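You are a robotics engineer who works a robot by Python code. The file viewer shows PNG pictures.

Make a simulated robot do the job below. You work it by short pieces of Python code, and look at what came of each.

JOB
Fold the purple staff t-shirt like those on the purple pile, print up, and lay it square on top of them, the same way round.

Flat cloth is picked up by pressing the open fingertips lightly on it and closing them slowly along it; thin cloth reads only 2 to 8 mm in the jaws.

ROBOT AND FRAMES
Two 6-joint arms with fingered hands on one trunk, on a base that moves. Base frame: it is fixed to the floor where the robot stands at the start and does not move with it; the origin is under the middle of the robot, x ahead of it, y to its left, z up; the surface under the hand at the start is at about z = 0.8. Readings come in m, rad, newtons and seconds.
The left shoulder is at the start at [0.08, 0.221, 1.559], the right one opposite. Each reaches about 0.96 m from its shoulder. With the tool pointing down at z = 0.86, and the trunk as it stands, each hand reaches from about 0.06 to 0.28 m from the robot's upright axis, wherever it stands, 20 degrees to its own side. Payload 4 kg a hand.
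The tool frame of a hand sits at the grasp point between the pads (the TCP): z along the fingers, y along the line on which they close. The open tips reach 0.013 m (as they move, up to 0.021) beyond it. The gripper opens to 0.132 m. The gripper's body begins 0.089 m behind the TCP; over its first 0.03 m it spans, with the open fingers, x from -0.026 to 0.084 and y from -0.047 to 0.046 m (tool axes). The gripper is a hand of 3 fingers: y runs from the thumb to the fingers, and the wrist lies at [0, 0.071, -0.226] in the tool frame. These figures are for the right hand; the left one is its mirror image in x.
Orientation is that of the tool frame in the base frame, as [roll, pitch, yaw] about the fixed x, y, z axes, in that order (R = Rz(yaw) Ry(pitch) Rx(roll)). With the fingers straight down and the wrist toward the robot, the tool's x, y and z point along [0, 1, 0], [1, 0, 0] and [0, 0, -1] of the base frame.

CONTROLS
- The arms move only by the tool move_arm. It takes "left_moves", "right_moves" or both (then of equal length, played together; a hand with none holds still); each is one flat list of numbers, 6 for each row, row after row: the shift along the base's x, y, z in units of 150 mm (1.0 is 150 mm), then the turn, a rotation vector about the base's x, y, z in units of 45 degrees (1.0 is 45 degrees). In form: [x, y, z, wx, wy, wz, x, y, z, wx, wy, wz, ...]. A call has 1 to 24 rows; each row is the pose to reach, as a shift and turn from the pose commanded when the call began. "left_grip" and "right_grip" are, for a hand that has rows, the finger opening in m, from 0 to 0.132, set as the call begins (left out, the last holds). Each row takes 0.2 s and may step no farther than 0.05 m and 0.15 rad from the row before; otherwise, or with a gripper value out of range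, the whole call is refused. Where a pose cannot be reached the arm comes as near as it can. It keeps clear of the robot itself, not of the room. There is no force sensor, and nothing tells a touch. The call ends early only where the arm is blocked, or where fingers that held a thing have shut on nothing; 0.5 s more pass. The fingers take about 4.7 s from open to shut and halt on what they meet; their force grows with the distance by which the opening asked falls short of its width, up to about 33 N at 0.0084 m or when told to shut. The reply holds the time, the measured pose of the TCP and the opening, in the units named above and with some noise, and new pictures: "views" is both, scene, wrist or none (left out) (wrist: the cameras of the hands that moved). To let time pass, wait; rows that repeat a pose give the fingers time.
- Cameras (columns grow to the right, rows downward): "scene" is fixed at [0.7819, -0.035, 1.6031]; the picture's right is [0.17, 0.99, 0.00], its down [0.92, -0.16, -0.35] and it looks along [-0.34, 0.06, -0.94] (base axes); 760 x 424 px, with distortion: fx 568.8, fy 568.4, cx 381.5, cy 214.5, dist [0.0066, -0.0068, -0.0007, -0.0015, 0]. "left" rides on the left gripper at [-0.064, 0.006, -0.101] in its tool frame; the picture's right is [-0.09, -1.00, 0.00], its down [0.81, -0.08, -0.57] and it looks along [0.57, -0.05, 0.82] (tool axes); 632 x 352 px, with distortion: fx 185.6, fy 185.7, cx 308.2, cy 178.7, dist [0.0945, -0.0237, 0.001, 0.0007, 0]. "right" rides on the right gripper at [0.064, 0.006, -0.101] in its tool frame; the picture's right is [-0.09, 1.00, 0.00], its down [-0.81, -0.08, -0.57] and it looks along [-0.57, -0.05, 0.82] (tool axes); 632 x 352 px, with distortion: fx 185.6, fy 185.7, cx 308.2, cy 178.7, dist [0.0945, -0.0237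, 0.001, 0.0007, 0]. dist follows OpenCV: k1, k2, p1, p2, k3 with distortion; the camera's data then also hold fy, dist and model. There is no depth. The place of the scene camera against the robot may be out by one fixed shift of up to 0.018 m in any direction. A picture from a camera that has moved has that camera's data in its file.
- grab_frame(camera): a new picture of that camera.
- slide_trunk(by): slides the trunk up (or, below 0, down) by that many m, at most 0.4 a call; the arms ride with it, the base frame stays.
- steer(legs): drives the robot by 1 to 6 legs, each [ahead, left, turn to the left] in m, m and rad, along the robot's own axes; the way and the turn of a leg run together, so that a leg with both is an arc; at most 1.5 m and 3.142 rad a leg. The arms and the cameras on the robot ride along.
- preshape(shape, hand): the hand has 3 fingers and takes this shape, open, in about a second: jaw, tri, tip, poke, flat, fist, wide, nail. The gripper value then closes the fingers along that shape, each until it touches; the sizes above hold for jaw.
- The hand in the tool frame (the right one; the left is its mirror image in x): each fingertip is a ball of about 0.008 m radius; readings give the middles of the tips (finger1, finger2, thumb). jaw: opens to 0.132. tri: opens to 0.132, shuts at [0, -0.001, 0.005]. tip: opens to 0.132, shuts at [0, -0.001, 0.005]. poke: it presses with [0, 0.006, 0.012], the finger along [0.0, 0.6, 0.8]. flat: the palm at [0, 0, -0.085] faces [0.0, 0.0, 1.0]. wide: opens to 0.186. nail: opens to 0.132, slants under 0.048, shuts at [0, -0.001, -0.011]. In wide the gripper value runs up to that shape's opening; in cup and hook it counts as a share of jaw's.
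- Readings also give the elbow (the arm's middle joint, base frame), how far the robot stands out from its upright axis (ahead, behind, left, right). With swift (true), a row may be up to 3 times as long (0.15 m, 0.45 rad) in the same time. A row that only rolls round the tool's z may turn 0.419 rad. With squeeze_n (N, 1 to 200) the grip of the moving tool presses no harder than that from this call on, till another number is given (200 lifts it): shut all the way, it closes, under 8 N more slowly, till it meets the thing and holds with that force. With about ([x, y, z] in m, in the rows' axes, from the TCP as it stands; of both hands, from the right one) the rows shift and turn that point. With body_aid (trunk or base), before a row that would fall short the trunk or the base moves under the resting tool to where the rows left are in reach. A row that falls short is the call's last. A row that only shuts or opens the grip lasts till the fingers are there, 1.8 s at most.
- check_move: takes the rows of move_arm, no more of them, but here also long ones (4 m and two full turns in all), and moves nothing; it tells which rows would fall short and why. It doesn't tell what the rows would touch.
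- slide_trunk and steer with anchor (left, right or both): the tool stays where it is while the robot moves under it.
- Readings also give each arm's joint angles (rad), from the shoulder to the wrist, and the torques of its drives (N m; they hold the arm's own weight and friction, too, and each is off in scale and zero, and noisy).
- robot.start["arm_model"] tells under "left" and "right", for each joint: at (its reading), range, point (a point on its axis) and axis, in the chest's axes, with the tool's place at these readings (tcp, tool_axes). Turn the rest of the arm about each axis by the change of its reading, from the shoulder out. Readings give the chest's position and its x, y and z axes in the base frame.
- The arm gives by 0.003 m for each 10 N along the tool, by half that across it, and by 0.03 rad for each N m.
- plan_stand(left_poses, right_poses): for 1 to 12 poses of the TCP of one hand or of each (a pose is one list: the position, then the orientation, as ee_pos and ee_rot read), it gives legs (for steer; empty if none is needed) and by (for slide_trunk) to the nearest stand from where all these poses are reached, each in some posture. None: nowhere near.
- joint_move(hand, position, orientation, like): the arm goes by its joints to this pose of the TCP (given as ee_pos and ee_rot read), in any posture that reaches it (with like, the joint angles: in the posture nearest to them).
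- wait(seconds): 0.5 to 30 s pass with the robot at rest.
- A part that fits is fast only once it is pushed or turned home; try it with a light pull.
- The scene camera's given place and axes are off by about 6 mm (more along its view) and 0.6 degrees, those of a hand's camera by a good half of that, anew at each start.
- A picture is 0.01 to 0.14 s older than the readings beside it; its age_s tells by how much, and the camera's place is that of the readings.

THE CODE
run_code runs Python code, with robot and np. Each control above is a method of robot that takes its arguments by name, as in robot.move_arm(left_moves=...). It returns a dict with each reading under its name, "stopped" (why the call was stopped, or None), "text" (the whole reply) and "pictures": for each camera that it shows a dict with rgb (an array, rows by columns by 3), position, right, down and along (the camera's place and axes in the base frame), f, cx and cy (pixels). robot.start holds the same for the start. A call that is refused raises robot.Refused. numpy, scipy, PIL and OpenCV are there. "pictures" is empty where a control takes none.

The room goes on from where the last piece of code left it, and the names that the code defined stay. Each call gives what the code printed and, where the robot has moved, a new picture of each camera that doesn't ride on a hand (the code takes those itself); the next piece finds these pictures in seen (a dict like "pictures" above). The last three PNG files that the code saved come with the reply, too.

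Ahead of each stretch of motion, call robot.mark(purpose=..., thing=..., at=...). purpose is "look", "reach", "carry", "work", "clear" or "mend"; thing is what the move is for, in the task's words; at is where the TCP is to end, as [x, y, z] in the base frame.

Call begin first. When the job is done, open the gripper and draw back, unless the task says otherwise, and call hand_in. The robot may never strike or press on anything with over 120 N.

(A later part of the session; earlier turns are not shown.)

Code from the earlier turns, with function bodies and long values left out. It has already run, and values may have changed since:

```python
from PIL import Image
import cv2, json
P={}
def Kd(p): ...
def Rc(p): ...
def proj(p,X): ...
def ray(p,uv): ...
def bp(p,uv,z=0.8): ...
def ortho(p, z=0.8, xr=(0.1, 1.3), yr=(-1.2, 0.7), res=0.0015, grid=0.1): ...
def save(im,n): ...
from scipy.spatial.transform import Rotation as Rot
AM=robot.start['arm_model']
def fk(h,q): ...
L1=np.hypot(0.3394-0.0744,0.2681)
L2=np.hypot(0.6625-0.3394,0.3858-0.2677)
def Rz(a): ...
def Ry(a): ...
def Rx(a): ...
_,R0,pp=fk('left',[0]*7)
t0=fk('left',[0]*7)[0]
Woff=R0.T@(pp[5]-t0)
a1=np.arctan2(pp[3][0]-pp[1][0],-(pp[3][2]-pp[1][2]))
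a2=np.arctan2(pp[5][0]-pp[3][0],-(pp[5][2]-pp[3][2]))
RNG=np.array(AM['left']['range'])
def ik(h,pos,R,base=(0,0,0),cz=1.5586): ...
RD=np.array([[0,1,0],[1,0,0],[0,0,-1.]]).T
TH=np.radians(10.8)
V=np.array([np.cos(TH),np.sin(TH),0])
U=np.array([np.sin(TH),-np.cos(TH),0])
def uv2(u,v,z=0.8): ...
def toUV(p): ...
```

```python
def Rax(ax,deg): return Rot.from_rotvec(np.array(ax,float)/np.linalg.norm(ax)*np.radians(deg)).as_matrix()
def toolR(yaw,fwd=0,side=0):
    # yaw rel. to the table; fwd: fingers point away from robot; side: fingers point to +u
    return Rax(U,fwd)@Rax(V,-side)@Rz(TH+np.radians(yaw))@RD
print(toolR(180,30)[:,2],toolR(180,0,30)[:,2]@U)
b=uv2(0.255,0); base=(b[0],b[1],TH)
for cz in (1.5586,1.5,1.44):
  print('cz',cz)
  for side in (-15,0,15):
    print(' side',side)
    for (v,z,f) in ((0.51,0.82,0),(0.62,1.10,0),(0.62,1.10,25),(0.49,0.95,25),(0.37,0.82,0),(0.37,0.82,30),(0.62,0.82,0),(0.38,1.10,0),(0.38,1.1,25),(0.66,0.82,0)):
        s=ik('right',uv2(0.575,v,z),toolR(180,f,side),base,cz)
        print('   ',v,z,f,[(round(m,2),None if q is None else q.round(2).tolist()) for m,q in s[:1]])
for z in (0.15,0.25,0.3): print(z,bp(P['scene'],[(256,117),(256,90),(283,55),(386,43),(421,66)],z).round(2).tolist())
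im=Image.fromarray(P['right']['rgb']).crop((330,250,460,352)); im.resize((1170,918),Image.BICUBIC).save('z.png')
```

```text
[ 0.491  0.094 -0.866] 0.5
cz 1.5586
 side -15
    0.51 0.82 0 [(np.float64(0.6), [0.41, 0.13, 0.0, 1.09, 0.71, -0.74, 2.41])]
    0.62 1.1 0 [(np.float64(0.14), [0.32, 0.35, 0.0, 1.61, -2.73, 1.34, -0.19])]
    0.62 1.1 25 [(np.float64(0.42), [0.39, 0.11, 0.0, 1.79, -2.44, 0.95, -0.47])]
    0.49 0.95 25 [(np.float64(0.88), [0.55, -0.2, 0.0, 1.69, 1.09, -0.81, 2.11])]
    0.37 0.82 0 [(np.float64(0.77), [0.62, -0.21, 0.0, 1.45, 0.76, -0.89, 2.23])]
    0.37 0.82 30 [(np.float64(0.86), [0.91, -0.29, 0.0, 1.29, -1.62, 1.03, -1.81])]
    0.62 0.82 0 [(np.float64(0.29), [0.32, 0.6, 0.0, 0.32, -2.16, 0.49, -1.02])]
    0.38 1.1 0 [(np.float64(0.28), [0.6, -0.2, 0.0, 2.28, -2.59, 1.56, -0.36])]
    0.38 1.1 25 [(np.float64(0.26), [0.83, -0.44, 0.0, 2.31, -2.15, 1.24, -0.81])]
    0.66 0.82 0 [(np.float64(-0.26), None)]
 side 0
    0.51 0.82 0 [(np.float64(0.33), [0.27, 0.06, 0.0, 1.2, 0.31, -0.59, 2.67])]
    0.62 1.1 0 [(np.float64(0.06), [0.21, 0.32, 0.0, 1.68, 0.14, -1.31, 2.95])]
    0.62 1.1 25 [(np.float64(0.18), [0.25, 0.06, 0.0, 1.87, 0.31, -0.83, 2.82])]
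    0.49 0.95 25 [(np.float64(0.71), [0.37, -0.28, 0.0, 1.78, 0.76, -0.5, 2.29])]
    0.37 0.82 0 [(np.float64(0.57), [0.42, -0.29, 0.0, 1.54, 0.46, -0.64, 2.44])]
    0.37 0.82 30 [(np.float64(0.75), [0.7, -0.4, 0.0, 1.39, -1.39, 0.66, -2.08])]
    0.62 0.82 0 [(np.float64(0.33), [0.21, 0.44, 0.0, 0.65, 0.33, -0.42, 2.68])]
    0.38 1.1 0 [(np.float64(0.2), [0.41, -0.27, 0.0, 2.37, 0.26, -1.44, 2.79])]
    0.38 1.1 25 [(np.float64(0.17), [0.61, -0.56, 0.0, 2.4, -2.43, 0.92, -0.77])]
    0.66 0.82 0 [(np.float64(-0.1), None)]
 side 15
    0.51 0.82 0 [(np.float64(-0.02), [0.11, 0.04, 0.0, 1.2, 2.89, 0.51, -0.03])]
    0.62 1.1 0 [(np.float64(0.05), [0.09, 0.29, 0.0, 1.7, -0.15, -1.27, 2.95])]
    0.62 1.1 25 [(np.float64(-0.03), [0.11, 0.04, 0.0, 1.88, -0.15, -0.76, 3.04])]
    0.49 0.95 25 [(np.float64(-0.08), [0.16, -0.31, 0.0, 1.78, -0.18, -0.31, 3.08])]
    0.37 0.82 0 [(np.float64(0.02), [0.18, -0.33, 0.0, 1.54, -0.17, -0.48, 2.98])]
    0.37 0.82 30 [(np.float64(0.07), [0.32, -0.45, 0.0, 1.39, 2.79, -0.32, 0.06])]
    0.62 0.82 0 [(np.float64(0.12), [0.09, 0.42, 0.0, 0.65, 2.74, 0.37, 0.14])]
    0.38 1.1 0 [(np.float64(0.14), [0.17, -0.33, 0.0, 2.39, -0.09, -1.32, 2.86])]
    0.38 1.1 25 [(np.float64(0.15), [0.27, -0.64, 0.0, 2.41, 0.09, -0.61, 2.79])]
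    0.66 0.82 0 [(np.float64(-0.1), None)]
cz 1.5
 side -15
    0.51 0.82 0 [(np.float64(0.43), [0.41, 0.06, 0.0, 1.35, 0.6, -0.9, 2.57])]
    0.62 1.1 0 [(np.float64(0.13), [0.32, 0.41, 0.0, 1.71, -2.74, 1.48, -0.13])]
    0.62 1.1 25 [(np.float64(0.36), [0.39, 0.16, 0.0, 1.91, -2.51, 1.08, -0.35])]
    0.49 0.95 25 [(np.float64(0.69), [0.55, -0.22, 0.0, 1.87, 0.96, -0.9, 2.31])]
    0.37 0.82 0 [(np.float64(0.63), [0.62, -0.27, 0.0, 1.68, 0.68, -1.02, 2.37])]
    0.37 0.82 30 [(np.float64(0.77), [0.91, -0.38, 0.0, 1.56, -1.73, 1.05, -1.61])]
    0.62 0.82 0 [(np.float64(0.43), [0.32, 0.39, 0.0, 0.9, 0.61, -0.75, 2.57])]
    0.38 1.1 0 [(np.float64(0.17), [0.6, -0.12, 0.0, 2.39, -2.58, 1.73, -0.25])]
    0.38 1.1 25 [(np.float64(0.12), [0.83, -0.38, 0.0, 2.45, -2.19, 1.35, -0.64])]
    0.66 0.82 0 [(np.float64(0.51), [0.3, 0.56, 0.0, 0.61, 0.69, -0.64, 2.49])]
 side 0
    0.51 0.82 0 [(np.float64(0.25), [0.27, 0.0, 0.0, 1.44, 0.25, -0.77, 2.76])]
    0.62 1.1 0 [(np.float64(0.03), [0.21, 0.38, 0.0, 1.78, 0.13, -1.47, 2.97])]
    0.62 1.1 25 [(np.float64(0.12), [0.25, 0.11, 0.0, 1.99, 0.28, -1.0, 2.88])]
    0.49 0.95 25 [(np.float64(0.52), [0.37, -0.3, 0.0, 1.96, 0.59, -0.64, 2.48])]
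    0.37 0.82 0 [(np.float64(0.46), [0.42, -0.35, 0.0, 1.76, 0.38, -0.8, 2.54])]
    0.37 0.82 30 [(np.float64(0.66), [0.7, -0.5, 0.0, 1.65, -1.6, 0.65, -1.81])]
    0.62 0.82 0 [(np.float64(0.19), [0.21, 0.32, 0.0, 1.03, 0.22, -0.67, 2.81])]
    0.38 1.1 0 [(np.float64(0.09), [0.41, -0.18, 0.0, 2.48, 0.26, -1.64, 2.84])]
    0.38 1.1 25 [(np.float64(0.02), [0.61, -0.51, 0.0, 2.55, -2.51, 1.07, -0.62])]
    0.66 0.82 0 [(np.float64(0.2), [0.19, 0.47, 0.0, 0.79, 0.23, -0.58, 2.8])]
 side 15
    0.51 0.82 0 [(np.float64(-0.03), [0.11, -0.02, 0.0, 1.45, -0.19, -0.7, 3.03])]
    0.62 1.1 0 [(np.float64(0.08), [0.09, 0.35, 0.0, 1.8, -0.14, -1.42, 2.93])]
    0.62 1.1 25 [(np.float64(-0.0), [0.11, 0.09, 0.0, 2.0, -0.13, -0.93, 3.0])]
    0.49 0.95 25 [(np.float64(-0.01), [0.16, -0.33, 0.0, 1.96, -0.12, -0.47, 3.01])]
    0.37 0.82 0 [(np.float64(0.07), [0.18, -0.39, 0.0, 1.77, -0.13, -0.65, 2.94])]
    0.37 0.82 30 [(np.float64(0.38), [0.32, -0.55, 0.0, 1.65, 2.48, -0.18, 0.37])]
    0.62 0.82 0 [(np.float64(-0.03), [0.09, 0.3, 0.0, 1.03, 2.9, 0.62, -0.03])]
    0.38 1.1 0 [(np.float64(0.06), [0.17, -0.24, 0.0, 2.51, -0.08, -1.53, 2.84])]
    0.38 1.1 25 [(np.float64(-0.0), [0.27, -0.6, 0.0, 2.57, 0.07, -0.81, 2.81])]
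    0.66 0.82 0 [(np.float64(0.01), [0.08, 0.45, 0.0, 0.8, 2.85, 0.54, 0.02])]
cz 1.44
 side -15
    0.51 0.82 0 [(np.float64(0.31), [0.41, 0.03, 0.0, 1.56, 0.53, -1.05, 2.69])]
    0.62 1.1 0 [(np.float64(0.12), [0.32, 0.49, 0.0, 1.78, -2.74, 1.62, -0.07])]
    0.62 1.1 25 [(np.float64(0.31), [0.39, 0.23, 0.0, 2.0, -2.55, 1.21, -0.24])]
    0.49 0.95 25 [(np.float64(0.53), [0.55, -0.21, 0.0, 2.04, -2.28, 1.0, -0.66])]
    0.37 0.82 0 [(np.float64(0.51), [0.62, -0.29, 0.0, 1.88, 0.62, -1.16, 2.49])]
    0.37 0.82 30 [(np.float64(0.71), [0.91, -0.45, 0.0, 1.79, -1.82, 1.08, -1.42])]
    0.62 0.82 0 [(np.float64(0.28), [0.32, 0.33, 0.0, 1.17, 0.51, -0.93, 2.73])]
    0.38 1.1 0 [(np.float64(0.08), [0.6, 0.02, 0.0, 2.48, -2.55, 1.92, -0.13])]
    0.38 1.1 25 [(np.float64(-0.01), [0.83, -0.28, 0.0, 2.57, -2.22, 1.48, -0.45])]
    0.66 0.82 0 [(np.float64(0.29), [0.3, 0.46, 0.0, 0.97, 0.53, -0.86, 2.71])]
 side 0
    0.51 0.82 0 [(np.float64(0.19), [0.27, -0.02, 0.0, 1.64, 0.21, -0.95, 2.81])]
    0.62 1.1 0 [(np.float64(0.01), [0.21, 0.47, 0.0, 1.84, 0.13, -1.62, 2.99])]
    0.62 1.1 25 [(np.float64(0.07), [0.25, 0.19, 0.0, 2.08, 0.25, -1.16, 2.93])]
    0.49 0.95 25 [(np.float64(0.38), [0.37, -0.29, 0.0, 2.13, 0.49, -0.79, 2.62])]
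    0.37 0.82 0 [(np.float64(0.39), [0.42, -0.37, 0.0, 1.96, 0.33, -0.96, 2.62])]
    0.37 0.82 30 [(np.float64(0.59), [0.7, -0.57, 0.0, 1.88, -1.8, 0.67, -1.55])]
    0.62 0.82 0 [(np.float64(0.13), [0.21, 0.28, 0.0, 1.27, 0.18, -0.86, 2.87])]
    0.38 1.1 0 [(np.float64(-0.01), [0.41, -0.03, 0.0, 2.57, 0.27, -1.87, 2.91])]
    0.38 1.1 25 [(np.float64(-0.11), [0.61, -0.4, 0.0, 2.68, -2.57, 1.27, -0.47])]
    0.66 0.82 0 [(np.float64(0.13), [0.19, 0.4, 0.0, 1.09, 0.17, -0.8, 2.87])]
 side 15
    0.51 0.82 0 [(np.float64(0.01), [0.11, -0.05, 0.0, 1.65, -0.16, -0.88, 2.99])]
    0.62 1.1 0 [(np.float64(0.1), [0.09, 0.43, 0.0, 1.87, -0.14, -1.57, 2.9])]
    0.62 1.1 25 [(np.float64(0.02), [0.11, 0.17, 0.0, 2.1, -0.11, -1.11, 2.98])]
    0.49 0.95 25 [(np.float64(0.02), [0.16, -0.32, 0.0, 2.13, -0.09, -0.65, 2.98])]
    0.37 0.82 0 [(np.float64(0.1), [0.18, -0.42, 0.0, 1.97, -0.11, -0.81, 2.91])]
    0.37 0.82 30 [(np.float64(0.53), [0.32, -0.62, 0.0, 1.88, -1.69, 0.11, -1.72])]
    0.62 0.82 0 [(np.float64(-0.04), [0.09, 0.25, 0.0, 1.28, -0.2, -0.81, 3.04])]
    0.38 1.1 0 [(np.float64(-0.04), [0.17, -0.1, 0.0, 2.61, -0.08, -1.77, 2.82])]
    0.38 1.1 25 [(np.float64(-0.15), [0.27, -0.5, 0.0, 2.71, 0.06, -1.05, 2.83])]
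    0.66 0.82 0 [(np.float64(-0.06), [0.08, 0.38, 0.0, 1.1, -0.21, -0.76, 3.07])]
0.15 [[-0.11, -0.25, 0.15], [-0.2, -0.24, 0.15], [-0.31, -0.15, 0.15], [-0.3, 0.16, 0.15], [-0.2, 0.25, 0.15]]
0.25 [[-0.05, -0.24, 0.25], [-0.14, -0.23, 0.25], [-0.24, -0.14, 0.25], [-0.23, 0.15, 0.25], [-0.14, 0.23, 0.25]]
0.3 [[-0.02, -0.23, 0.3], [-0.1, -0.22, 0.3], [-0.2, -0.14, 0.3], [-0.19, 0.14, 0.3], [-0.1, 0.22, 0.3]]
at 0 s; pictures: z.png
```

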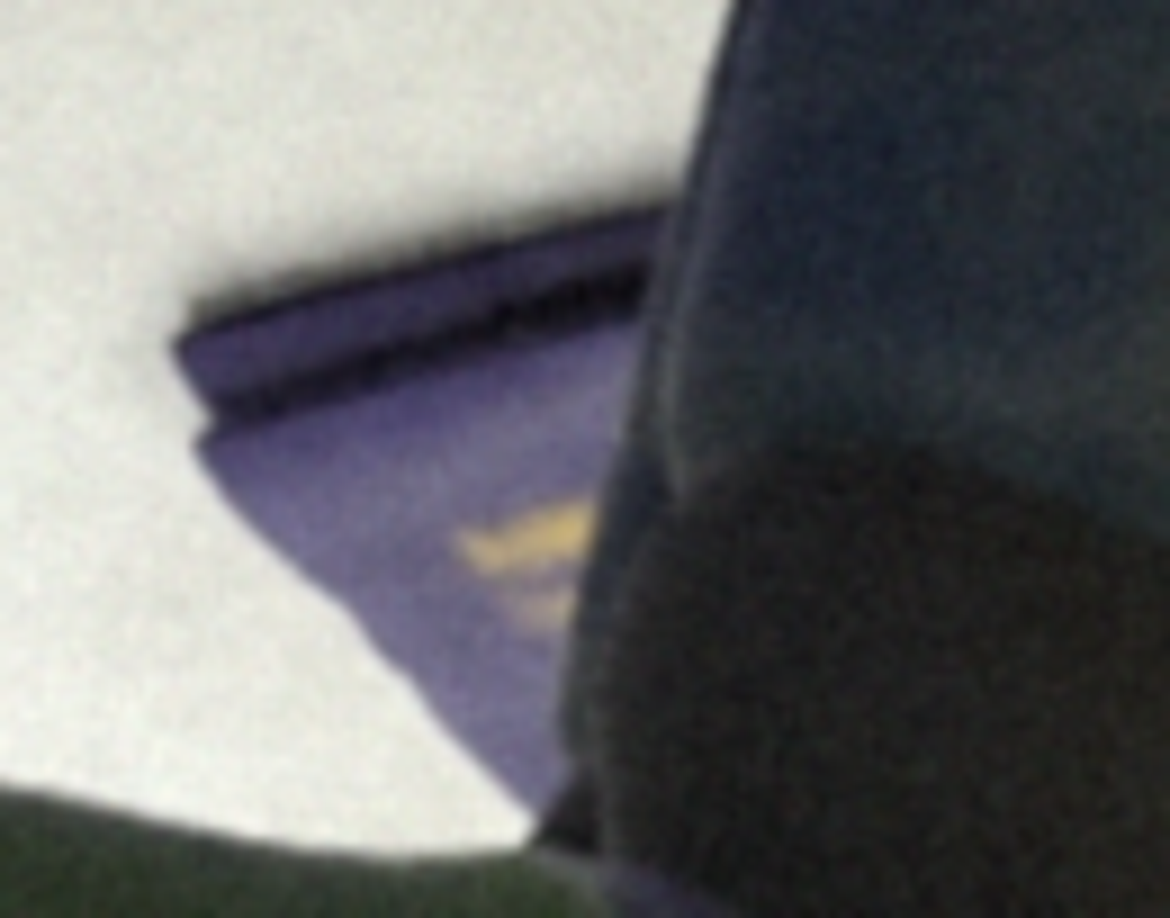

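```python
S=dict(robot.start)
def upd(r):
    global S
    S={**S,**{k:v for k,v in r.items() if k not in('pictures',)}}
    if r.get('stopped'): print('STOPPED',r['stopped'])
    return r
def legto(x,y,th):
    x0,y0,h0=S['robot x, y, heading']; d=Rz(h0)[:2,:2].T@np.array([x-x0,y-y0]); t=th-h0
    if abs(t)<1e-4: return [d[0],d[1],0.0]
    Vm=np.array([[np.sin(t),-(1-np.cos(t))],[1-np.cos(t),np.sin(t)]])/t
    a=np.linalg.solve(Vm,d); return [float(a[0]),float(a[1]),float(t)]
def show():
    for h in('left','right'):
        p=np.array(S[h+'_ee_pos']); print(h,'uvz',toUV(p)[0].round(4),p[2],'rot',S[h+'_ee_rot'],'w',S[h+'_width'],'q',S[h+'_joint angles'],'tq',S[h+'_joint torques'])
    b=S['robot x, y, heading']; print('base uv',toUV(np.array(b[:2]))[0],'hd',np.degrees(b[2]-TH).round(1),'chest',S['chest position'],'t',S['time'])
def orthoT(p,z=0.8,ur=(-0.3,1.3),vr=(0.2,1.1),res=0.00125,grid=0.1):
    us=np.arange(ur[0],ur[1],res); vs=np.arange(vr[1],vr[0],-res)
    A,B=np.meshgrid(us,vs)
    X=A.ravel()[:,None]*U+B.ravel()[:,None]*V+np.array([0,0,z])
    uv=proj(p,X).astype(np.float32)
    im=cv2.remap(np.ascontiguousarray(p['rgb']),uv[:,0].reshape(A.shape),uv[:,1].reshape(A.shape),cv2.INTER_CUBIC)
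    if grid:
        ov=im.copy()
        for g in np.arange(np.ceil(vr[0]/grid-1e-6)*grid,vr[1],grid):
            y=int(round((vr[1]-g)/res)); cv2.line(ov,(0,y),(im.shape[1],y),(0,255,255),1)
            for I in(im,ov): cv2.putText(I,'%.2f'%g,(2,y-2),0,0.4,(255,0,0),1)
        for g in np.arange(np.ceil(ur[0]/grid-1e-6)*grid,ur[1],grid):
            x=int(round((g-ur[0])/res)); cv2.line(ov,(x,0),(x,im.shape[0]),(0,255,255),1)
            for I in(im,ov): cv2.putText(I,'%.2f'%g,(x+2,12),0,0.4,(255,0,0),1)
        im=cv2.addWeighted(im,0.8,ov,0.2,0)
    return im
def grab(c,n=1):
    ps=[robot.grab_frame(camera=c)['pictures'][c] for _ in range(n)]
    p=dict(ps[-1]); p['rgb']=np.mean([q['rgb'] for q in ps],0).astype(np.uint8); return p
def big(p,n,k=2,gam=1.0):
    a=(255*(p['rgb']/255.)**gam).astype(np.uint8)
    im=Image.fromarray(a); im.resize((im.width*k,im.height*k),Image.LANCZOS).save(n)
b=uv2(0.255,0.0)
robot.mark(purpose='reach',thing='purple staff t-shirt',at=uv2(0.475,0.6,0.942).tolist())
r=upd(robot.steer(legs=[legto(b[0],b[1],TH)]))
show(); print({k:v for k,v in r['pictures']['scene'].items() if k!='rgb'})
R1=grab('right',3); L1p=grab('left',2)
big(R1,'r.png'); big(L1p,'l.png'); save(orthoT(R1),'or.png')
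```

```text
left uvz [0.038 0.601] 0.9428 rot [-3.138, -0.002, 1.752] w 0.132 q [0.0, 0.677, 0.0, 0.648, 0.002, -2.023, 0.0] tq [0.84, 14.89, 0.5, 5.77, 0.01, -0.58, 0.04]
right uvz [0.479 0.598] 0.9424 rot [-3.138, -0.002, 1.751] w 0.132 q [0.0, 0.677, 0.0, 0.649, 0.0, -2.025, 0.0] tq [0.6, 19.1, -0.72, 6.1, -0.02, -0.73, -0.05]
base uv [ 0.253 -0.002] hd -0.4 chest [0.0529, -0.2492, 1.5586] t 2.5
{'position': array([ 0.782, -0.035,  1.603]), 'right': array([0.168, 0.986, 0.   ]), 'down': array([ 0.924, -0.158, -0.349]), 'along': array([-0.344,  0.059, -0.937]), 'f': 568.8, 'cx': 381.5, 'cy': 214.5, 'fy': 568.4, 'dist': array([ 0.007, -0.007, -0.001, -0.002,  0.   ]), 'model': 'radial', 'age_s': 0.069}
at 2 s; pictures: scene, r.png, l.png, or.png
```

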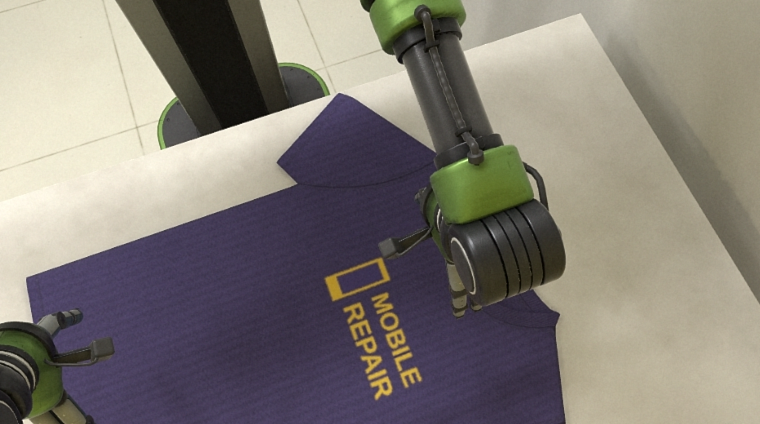

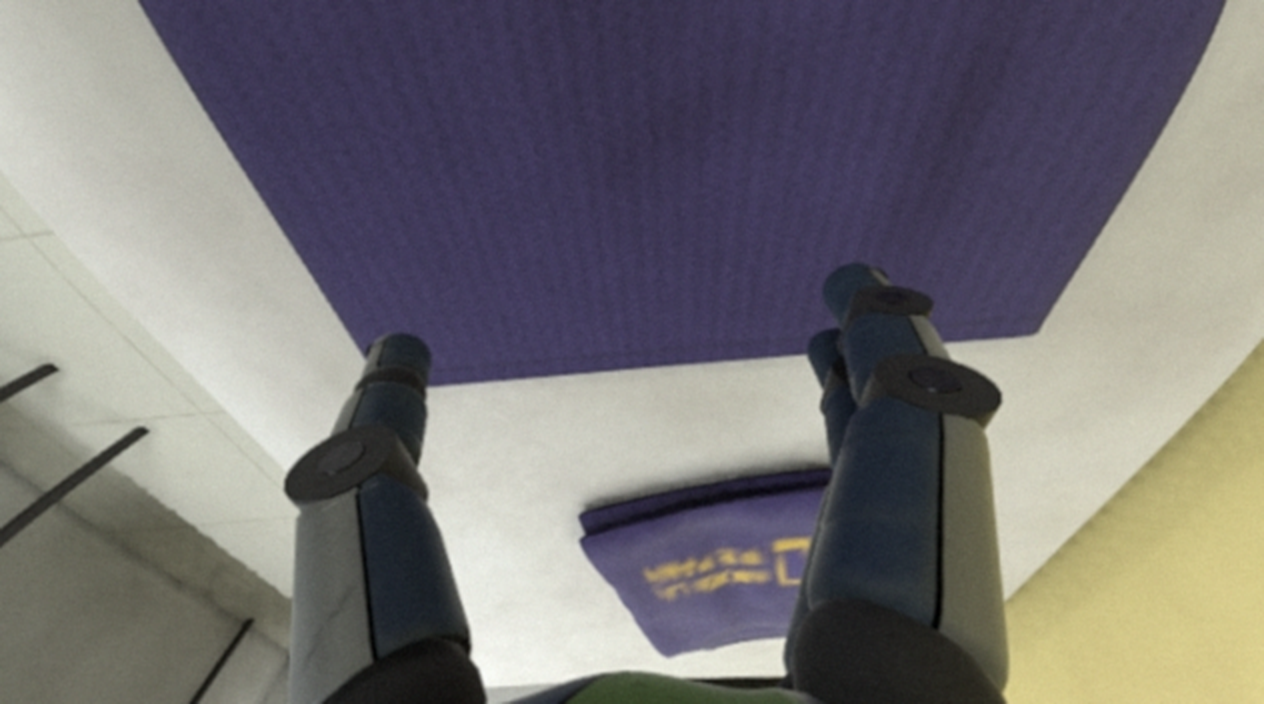

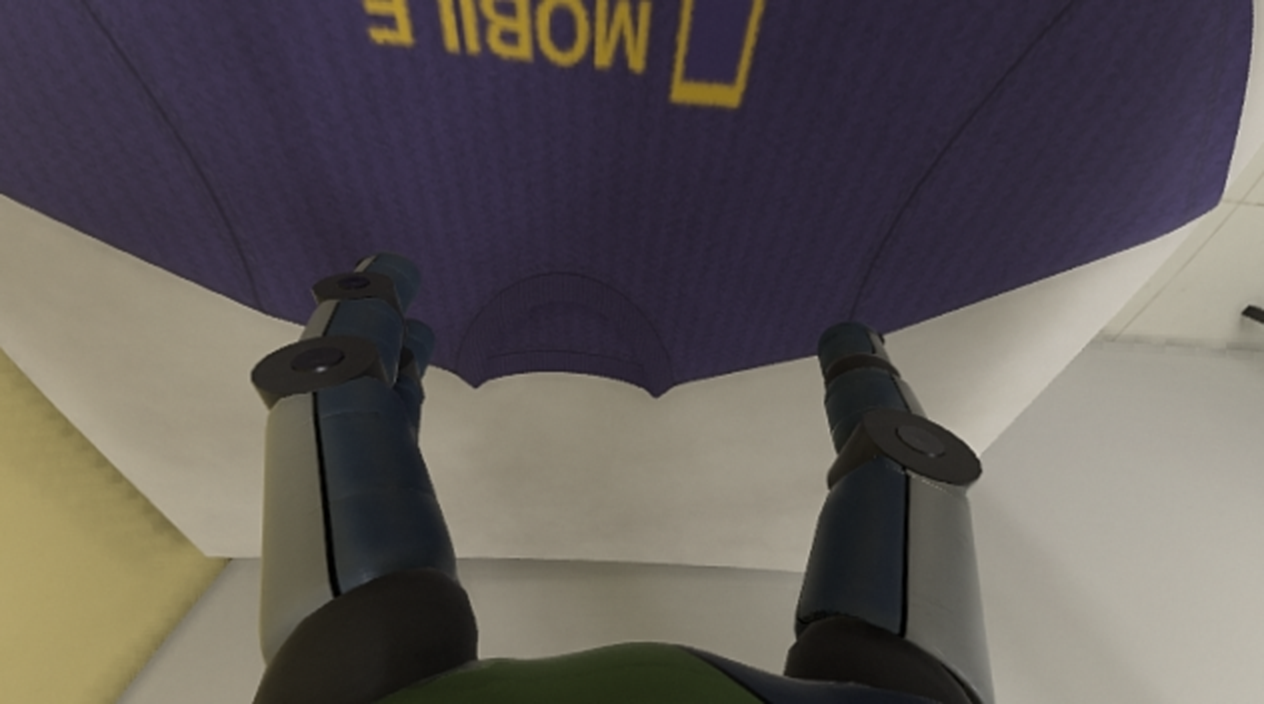

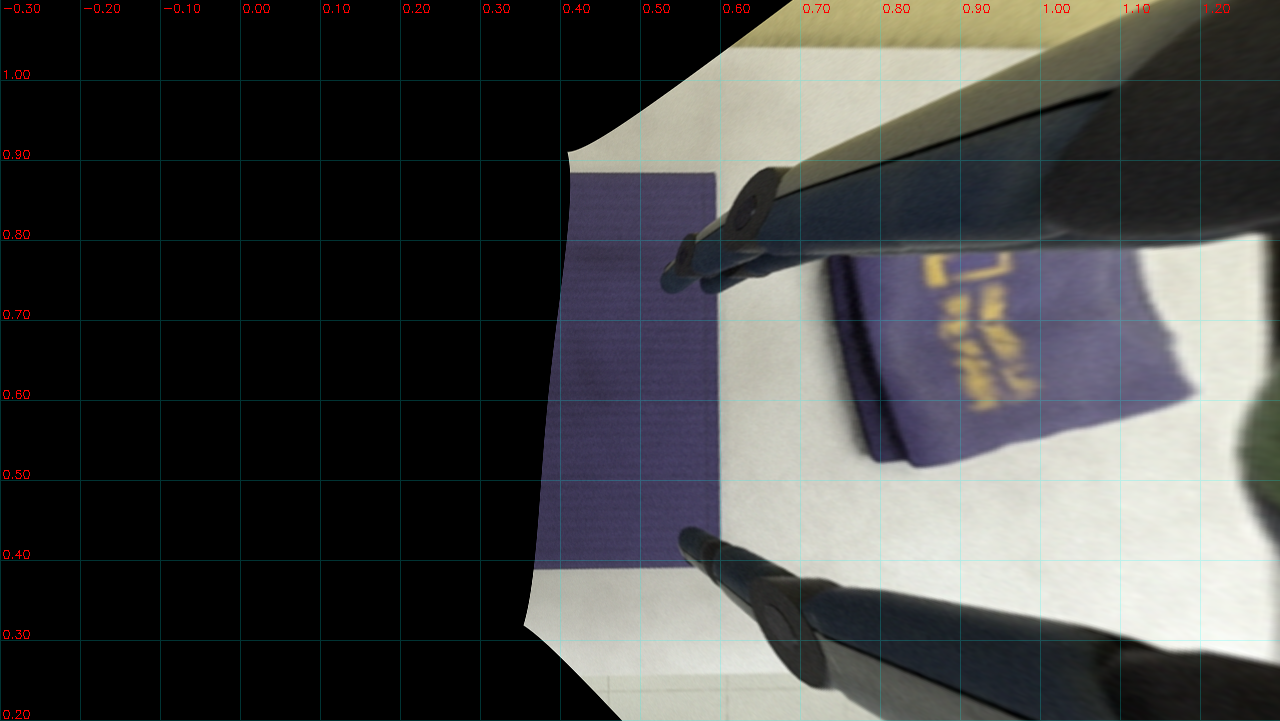

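```python
from scipy.spatial.transform import Slerp
def meas(h): return np.array(S[h+'_ee_pos'],float), Rot.from_euler('xyz',S[h+'_ee_rot']).as_matrix()
CMD={h:meas(h) for h in('left','right')}
CAMT={}
for h,p in(('right',R1),('left',L1p)):
    t,R=meas(h); CAMT[h]=(R.T@(np.array(p['position'])-t),Rc(p)@R,p)
def fakecam(h,t,R):
    o,A,p=CAMT[h]; q=dict(p); M=A@R.T
    q.update(position=t+R@o,right=M[0],down=M[1],along=M[2]); return q
def basenow(): return tuple(S['robot x, y, heading']), S['chest position'][2]
def track(h,poses,q0=None,base=None,cz=None,pr=False):
    b,c=basenow(); base=base or b; cz=cz or c
    q=np.array(S[h+'_joint angles'] if q0 is None else q0); ms=[];js=[]
    for t,R in poses:
        so=ik(h,t,R,base,cz)
        if so[0][1] is None: ms.append(so[0][0]); js.append(0); 
        else:
            best=None
            for m,qq in so:
                qq=qq.copy()
                for i in(4,6): qq[i]+=2*np.pi*np.round((q[i]-qq[i])/(2*np.pi))
                d=np.abs(qq-q).max()
                if best is None or d<best[0]: best=(d,qq)
            q=best[1]; mg=np.minimum(q-RNG[:,0],RNG[:,1]-q); mg[2]=9; ms.append(mg.min()); js.append(best[0])
        if pr: print(toUV(t)[0],round(t[2],3),q.round(2),round(ms[-1],2))
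    return np.array(ms),np.array(js),q
def sm(x): return x*x*(3-2*x)
def pose(u,v,z,yaw,fwd=0,side=0): return uv2(u,v,z),toolR(yaw,fwd,side)
def spline(keys,n,ease=True):
    from scipy.interpolate import PchipInterpolator
    k=np.array(keys,float); w=np.array([1/.05]*3+[np.pi/180/.15]*3)
    d=np.diff(k,axis=0)*w; s=np.r_[0,np.cumsum(np.maximum(np.linalg.norm(d[:,:3],axis=1),np.linalg.norm(d[:,3:],axis=1))+1e-6)]; s/=s[-1]
    f=PchipInterpolator(s,k); x=np.arange(1,n+1)/n
    if ease: x=0.65*x+0.35*sm(x)
    return [pose(*r) for r in f(x)]
def rows(h,poses):
    t0,R0_=CMD[h]; out=[]
    for t,R in poses: out+=list((t-t0)/0.15)+list(Rot.from_matrix(R@R0_.T).as_rotvec()/(np.pi/4))
    return [float(x) for x in out]
def steps(h,poses):
    a=[CMD[h]]+list(poses)
    return max(np.linalg.norm(p[0]-q[0]) for p,q in zip(a,a[1:])),max(Rot.from_matrix(q[1]@p[1].T).magnitude() for p,q in zip(a,a[1:]))
def go(left=None,right=None,lg=None,rg=None,check=False,**kw):
    a={}
    if left is not None: a['left_moves']=rows('left',left)
    if right is not None: a['right_moves']=rows('right',right)
    if check: return robot.check_move(**a)
    if lg is not None: a['left_grip']=lg
    if rg is not None: a['right_grip']=rg
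    r=upd(robot.move_arm(**a,**kw))
    for h,ps in(('left',left),('right',right)):
        if ps is not None:
            CMD[h]=ps[-1]; t,R=meas(h)
            print(h,'err mm',((t-ps[-1][0])*1000).round(1),'rad',round(Rot.from_matrix(R@ps[-1][1].T).magnitude(),3),'w',S[h+'_width'])
    return r
pile=np.array([uv2(.78,.52,.83),uv2(1.11,.61,.83),uv2(1.03,.90,.83),uv2(.70,.81,.83)])
im=R1['rgb'].copy()
for k,col in(((0.68,0.58,1.04,15,22,0),(255,0,0)),((0.72,0.58,1.06,20,25,0),(0,255,0)),((0.66,0.55,1.05,30,20,0),(0,0,255))):
    t,R=pose(*k); cv2.polylines(im,[proj(fakecam('right',t,R),pile).astype(np.int32)],True,col,1)
    ps=spline([(0.479,0.598,0.9424,0,0,0),k],8); print(k,track('right',ps)[0],steps('right',ps))
big({'rgb':im},'r.png')
```

```text
(0.68, 0.58, 1.04, 15, 22, 0) [-0.032 -0.075 -0.097 -0.1   -0.087 -0.065 -0.039 -0.014] (np.float64(0.03261802257831168), 0.06761901947713411)
(0.72, 0.58, 1.06, 20, 25, 0) [-0.04  -0.084 -0.1   -0.093 -0.068 -0.031  0.009  0.046] (np.float64(0.03910744370974733), 0.08130123480220988)
(0.66, 0.55, 1.05, 30, 20, 0) [-0.047 -0.1   -0.126 -0.129 -0.111 -0.079 -0.041 -0.005] (np.float64(0.03142522763857942), 0.09155941927850275)
at 2 s; pictures: r.png
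```

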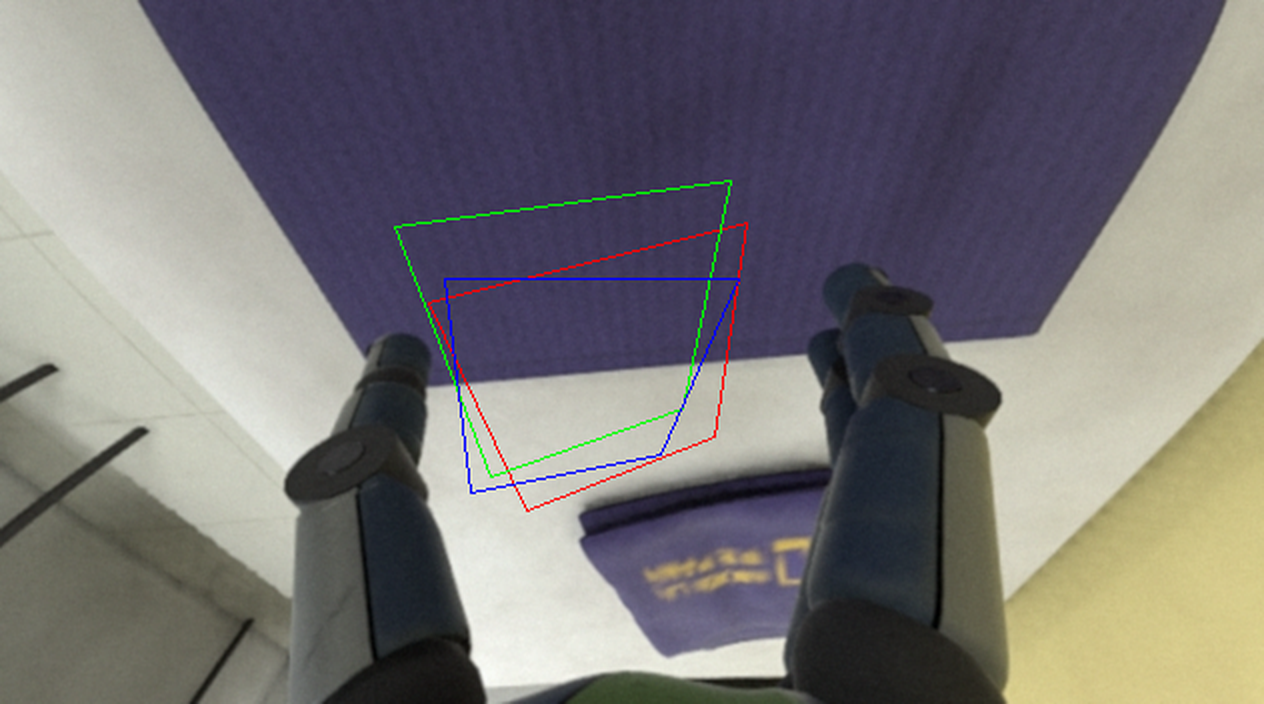

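```python
im=R1['rgb'].copy()
for k,col in(((0.69,0.61,1.02,35,24,0),(255,0,0)),((0.70,0.60,1.03,30,26,5),(0,255,0)),((0.66,0.60,1.01,45,25,0),(0,0,255))):
    t,R=pose(*k); cv2.polylines(im,[proj(fakecam('right',t,R),pile).astype(np.int32)],True,col,1)
    ps=spline([(0.479,0.598,0.9424,0,0,0),(0.55,0.605,0.955,k[3]*.35,12,k[5]*.4),k],8); print(k,track('right',ps)[0],steps('right',ps))
    print(go(right=ps,check=True)['text'][:400])
big({'rgb':im},'r.png')
psl=spline([(0.038,0.601,0.9428,0,0,0),(0.01,0.59,0.94,-14,6,0),(-0.02,0.57,0.94,-52,8,0)],8); print(track('left',psl)[0],steps('left',psl))
print(go(left=psl,check=True)['text'][:400])
```

```text
(0.69, 0.61, 1.02, 35, 24, 0) [0.015 0.016 0.038 0.074 0.117 0.163 0.207 0.246] (np.float64(0.03547998950144499), 0.10729501105380888)
every row is in reach
right fingertips at the last pose, as now bent (base frame): [[0.767, -0.502, 1.039], [0.783, -0.519, 1.045], [0.681, -0.615, 0.993]]
(0.7, 0.6, 1.03, 30, 26, 5) [0.016 0.019 0.04  0.073 0.111 0.149 0.183 0.211] (np.float64(0.03670206429214379), 0.1006746728276563)
every row is in reach
right fingertips at the last pose, as now bent (base frame): [[0.765, -0.518, 1.049], [0.778, -0.536, 1.056], [0.668, -0.622, 1.003]]
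(0.66, 0.6, 1.01, 45, 25, 0) [0.016 0.021 0.049 0.094 0.15  0.213 0.273 0.323] (np.float64(0.028366626888728576), 0.13081691443506557)
every row is in reach
right fingertips at the last pose, as now bent (base frame): [[0.74, -0.468, 1.026], [0.759, -0.481, 1.033], [0.675, -0.596, 0.986]]
[-0.001 -0.004  0.005  0.025  0.058  0.097  0.138  0.174] (np.float64(0.012946172673008693), 0.13374695403572526)
left hand would fall short: row 1, 2, 3 (row 1: joint 5 at its end (1 is at the shoulder); short by 0.007 m and 0.052 rad; another posture of the arm reaches the last pose; with body_aid the robot looks for a place from which the rows are in reach)
left fingertips at the last pose, as now bent (base frame): [[0.602, 0.07, 0.941], [0.618, 0.088, 0.944], [0.499, 0.177, 0.931]]
at 2 s; pictures: scene, r.png
```

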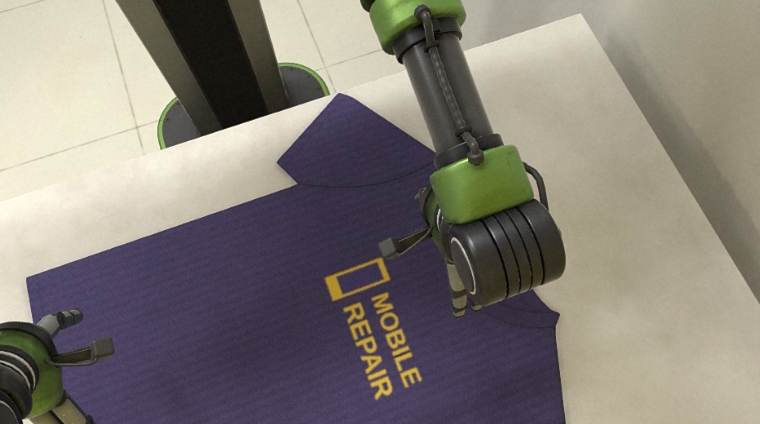

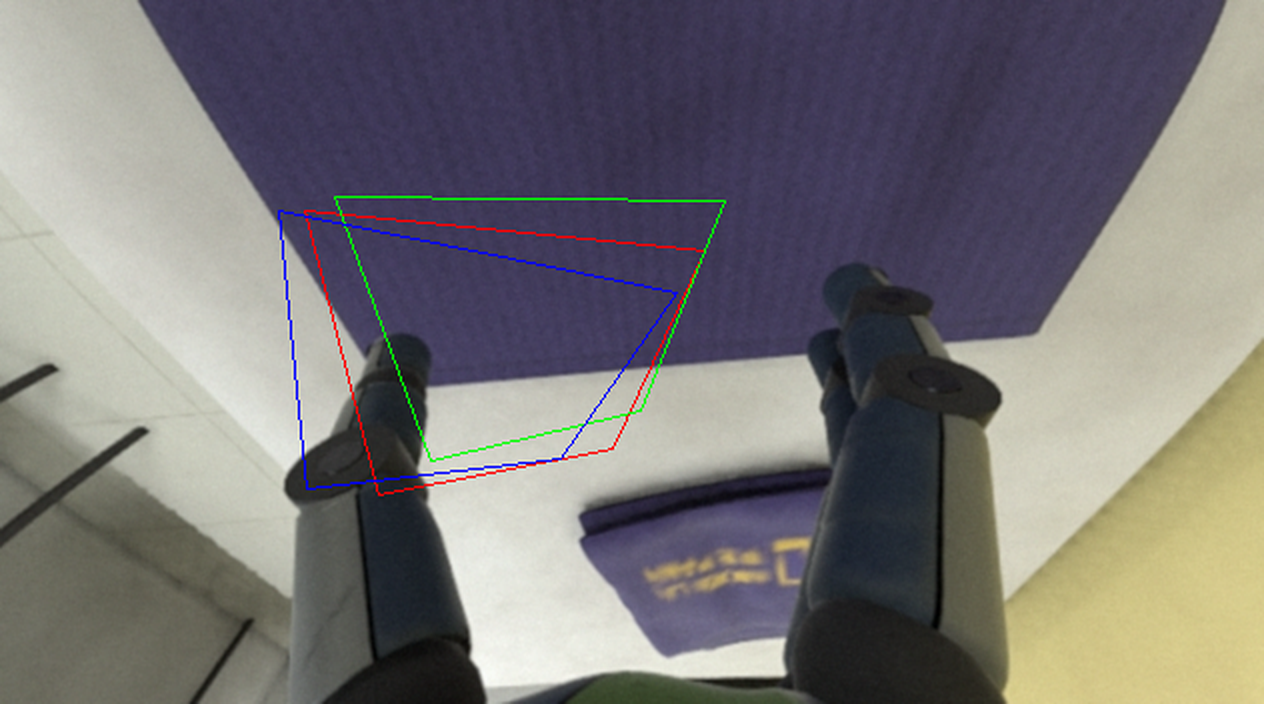

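```python
k=(0.70,0.578,1.03,25,24,7)
ps=spline([(0.479,0.598,0.9424,0,0,0),(0.55,0.603,0.953,8,12,3),k],8)
KL=(-0.02,0.58,0.94,-52,14,0)
psl=spline([(0.038,0.601,0.9428,0,0,0),(0.02,0.603,0.935,-9,9,0),KL],8)
print(track('right',ps)[0],track('left',psl)[0],steps('left',psl),steps('right',ps))
c=go(left=psl,right=ps,check=True)['text']; print(c[:300])
if 'short' not in c:
    robot.mark(purpose='look',thing='purple pile',at=ps[-1][0].tolist())
    go(left=psl,right=ps); show()
    R2=grab('right',4); L2p=grab('left',2)
    big(R2,'r.png'); big(L2p,'l.png'); save(orthoT(R2,0.83,(0.55,1.3),(0.35,1.05),0.0007,0.05),'or.png')
```

```text
[0.015 0.019 0.041 0.066 0.09  0.11  0.124 0.132] [0.028 0.053 0.071 0.097 0.129 0.168 0.209 0.247] (np.float64(0.009797911423513918), 0.14027714313850595) (np.float64(0.036148885045117846), 0.09459092745684097)
every row is in reach
left fingertips at the last pose, as now bent (base frame): [[0.612, 0.071, 0.945], [0.627, 0.089, 0.95], [0.51, 0.179, 0.926]]
right fingertips at the last pose, as now bent (base frame): [[0.748, -0.527, 1.048], [0.761, -0.546, 1.055], [0.642, -0.622, 1.004]]
left err mm [-2.6  0.3  1.1] rad 0.002 w 0.132
right err mm [-2.8  0.5  2. ] rad 0.004 w 0.132
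left uvz [-0.021  0.578] 0.9411 rot [2.99, -0.19, 0.865] w 0.132 q [0.003, 0.278, 0.0, 1.297, -0.543, -1.775, -0.895] tq [0.23, 10.66, 0.25, 6.66, -0.42, -0.29, 0.1]
right uvz [0.699 0.575] 1.032 rot [2.8, 0.275, 2.118] w 0.132 q [0.339, 0.314, 0.0, 1.504, -0.459, -1.892, -0.785] tq [1.48, 14.36, -0.73, 7.15, -0.42, -0.13, 0.0]
base uv [ 0.253 -0.002] hd -0.3 chest [0.0507, -0.248, 1.5586] t 5.3
at 5 s; pictures: scene, r.png, l.png, or.png
```

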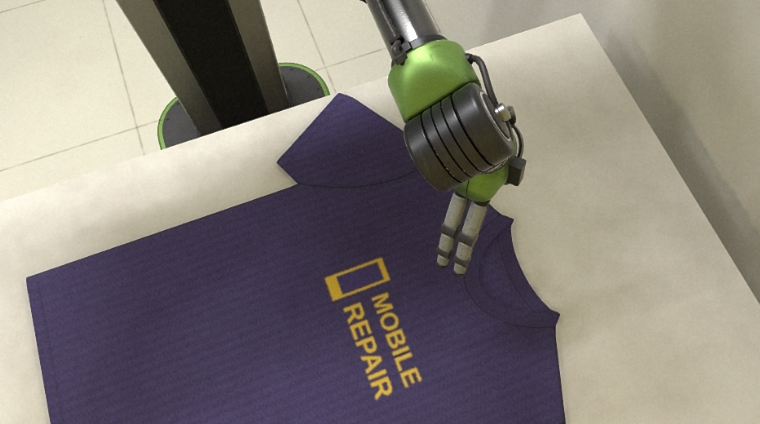

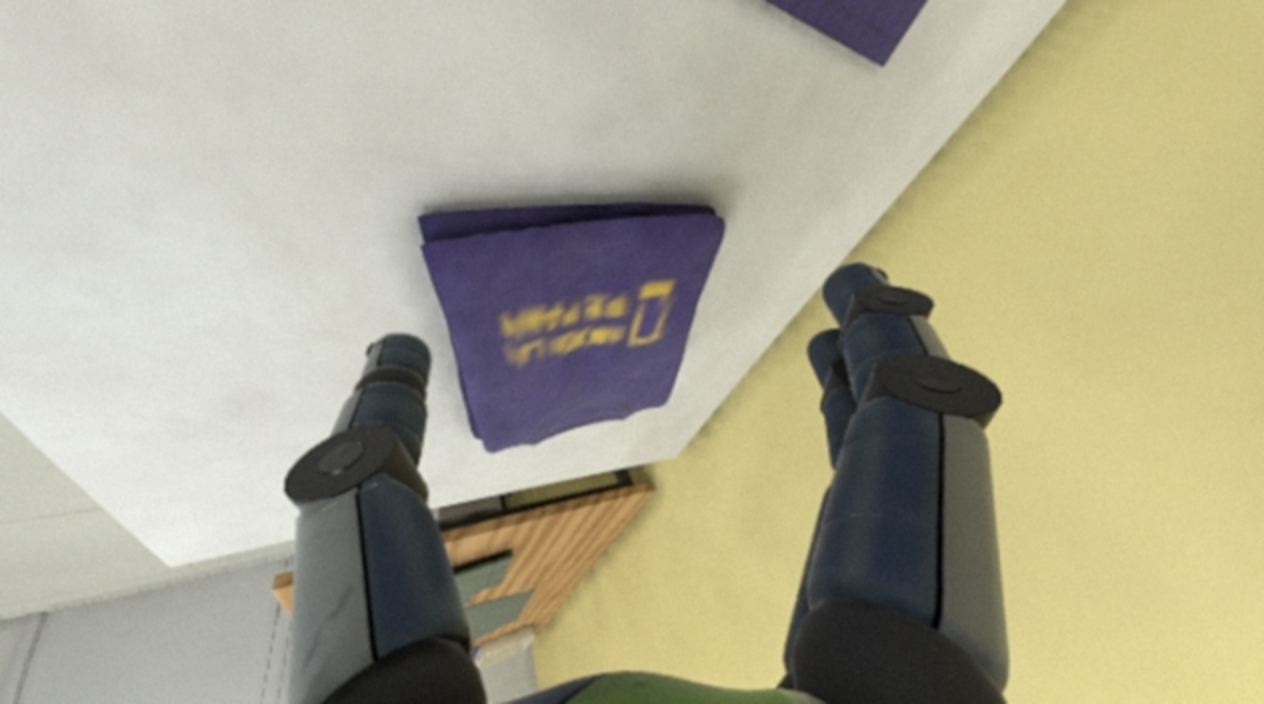

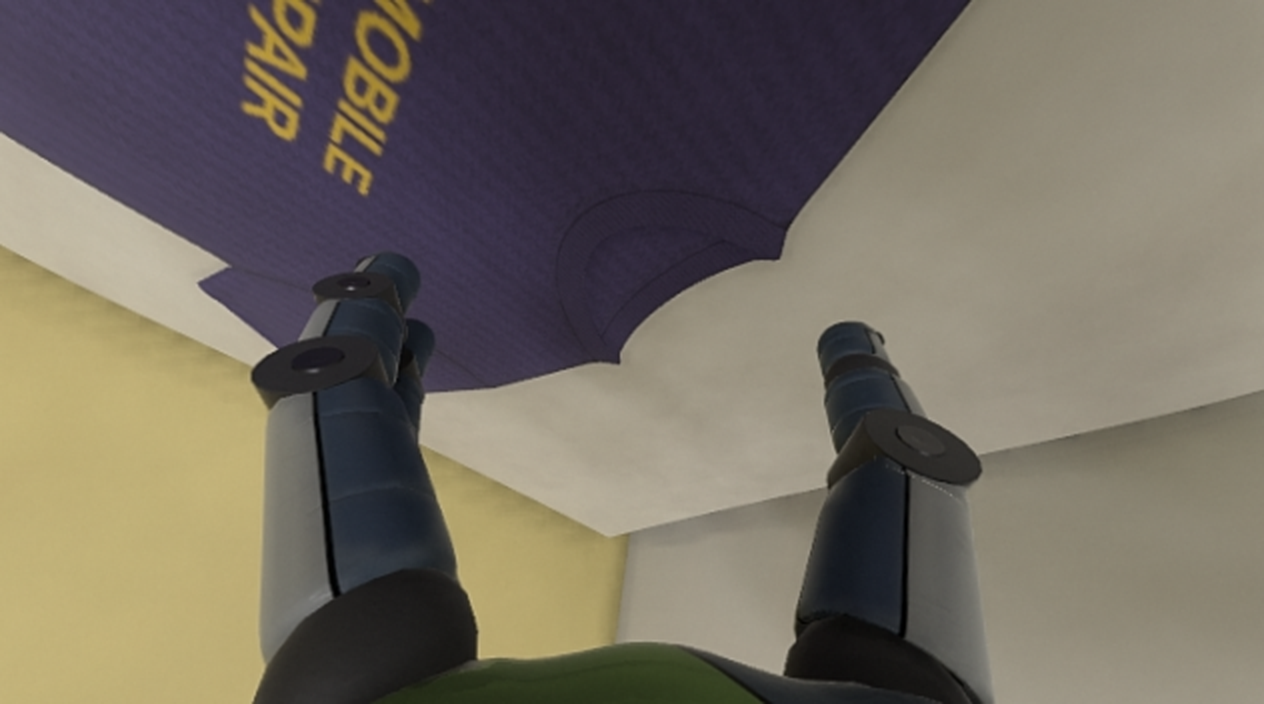

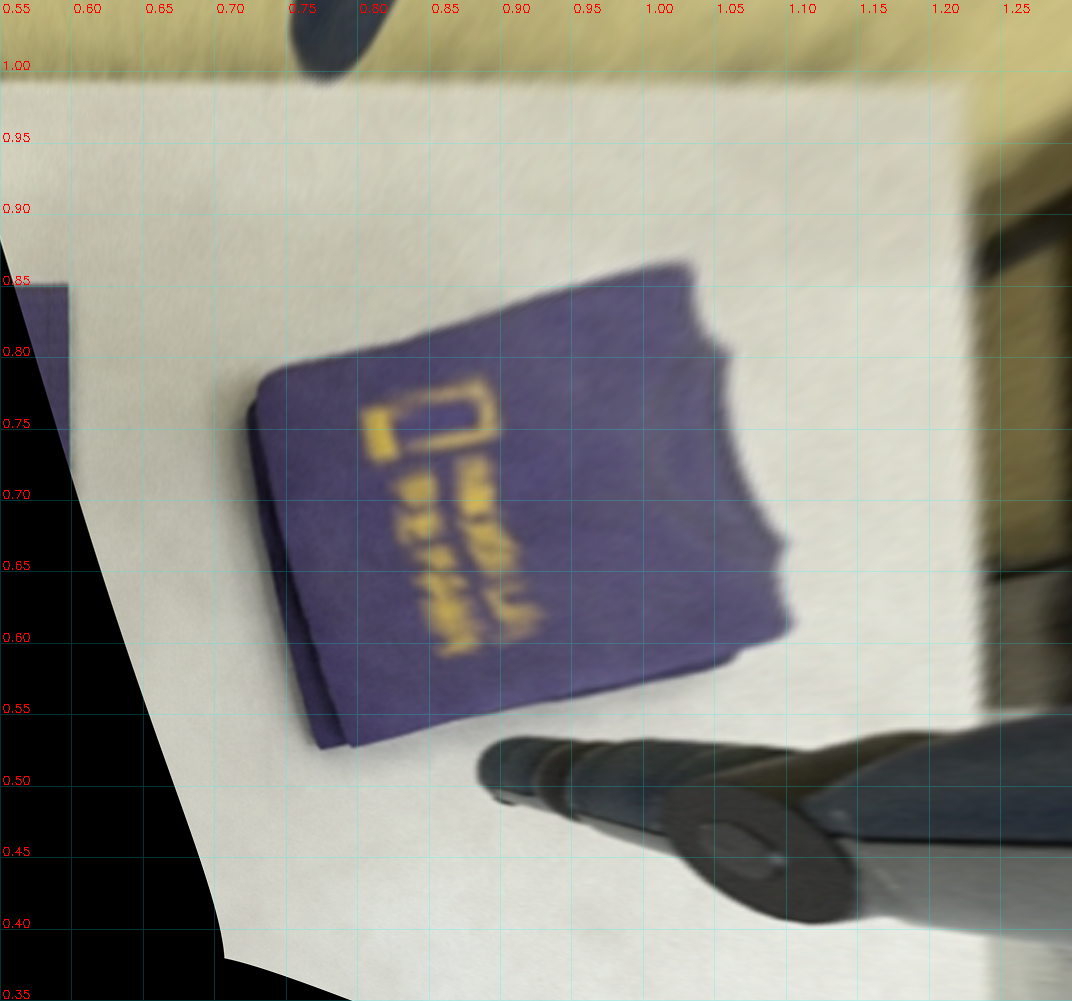

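```python
ims=[]
for z in (0.815,0.825,0.835):
    a=orthoT(R1,z,(0.68,1.2),(0.48,0.93),0.001,0); b=orthoT(R2,z,(0.68,1.2),(0.48,0.93),0.001,0); c=orthoT(P['right'],z,(0.68,1.2),(0.48,0.93),0.001,0)
    m=np.stack([a[...,0],b[...,0],b[...,0]],-1); m2=np.stack([c[...,0],b[...,0],b[...,0]],-1); ims.append(np.vstack([m,m2]))
save(np.hstack(ims),'cmp.png')
SC0=grab('scene',4)
save(orthoT(SC0,0.802,(-0.2,0.7),(0.2,0.9),0.0007,0.05),'os.png')
im=Image.fromarray(R2['rgb']).crop((195,85,375,240)); im.resize((1080,930),Image.BICUBIC).save('z.png')
```

```text
at 5 s; pictures: cmp.png, os.png, z.png
```

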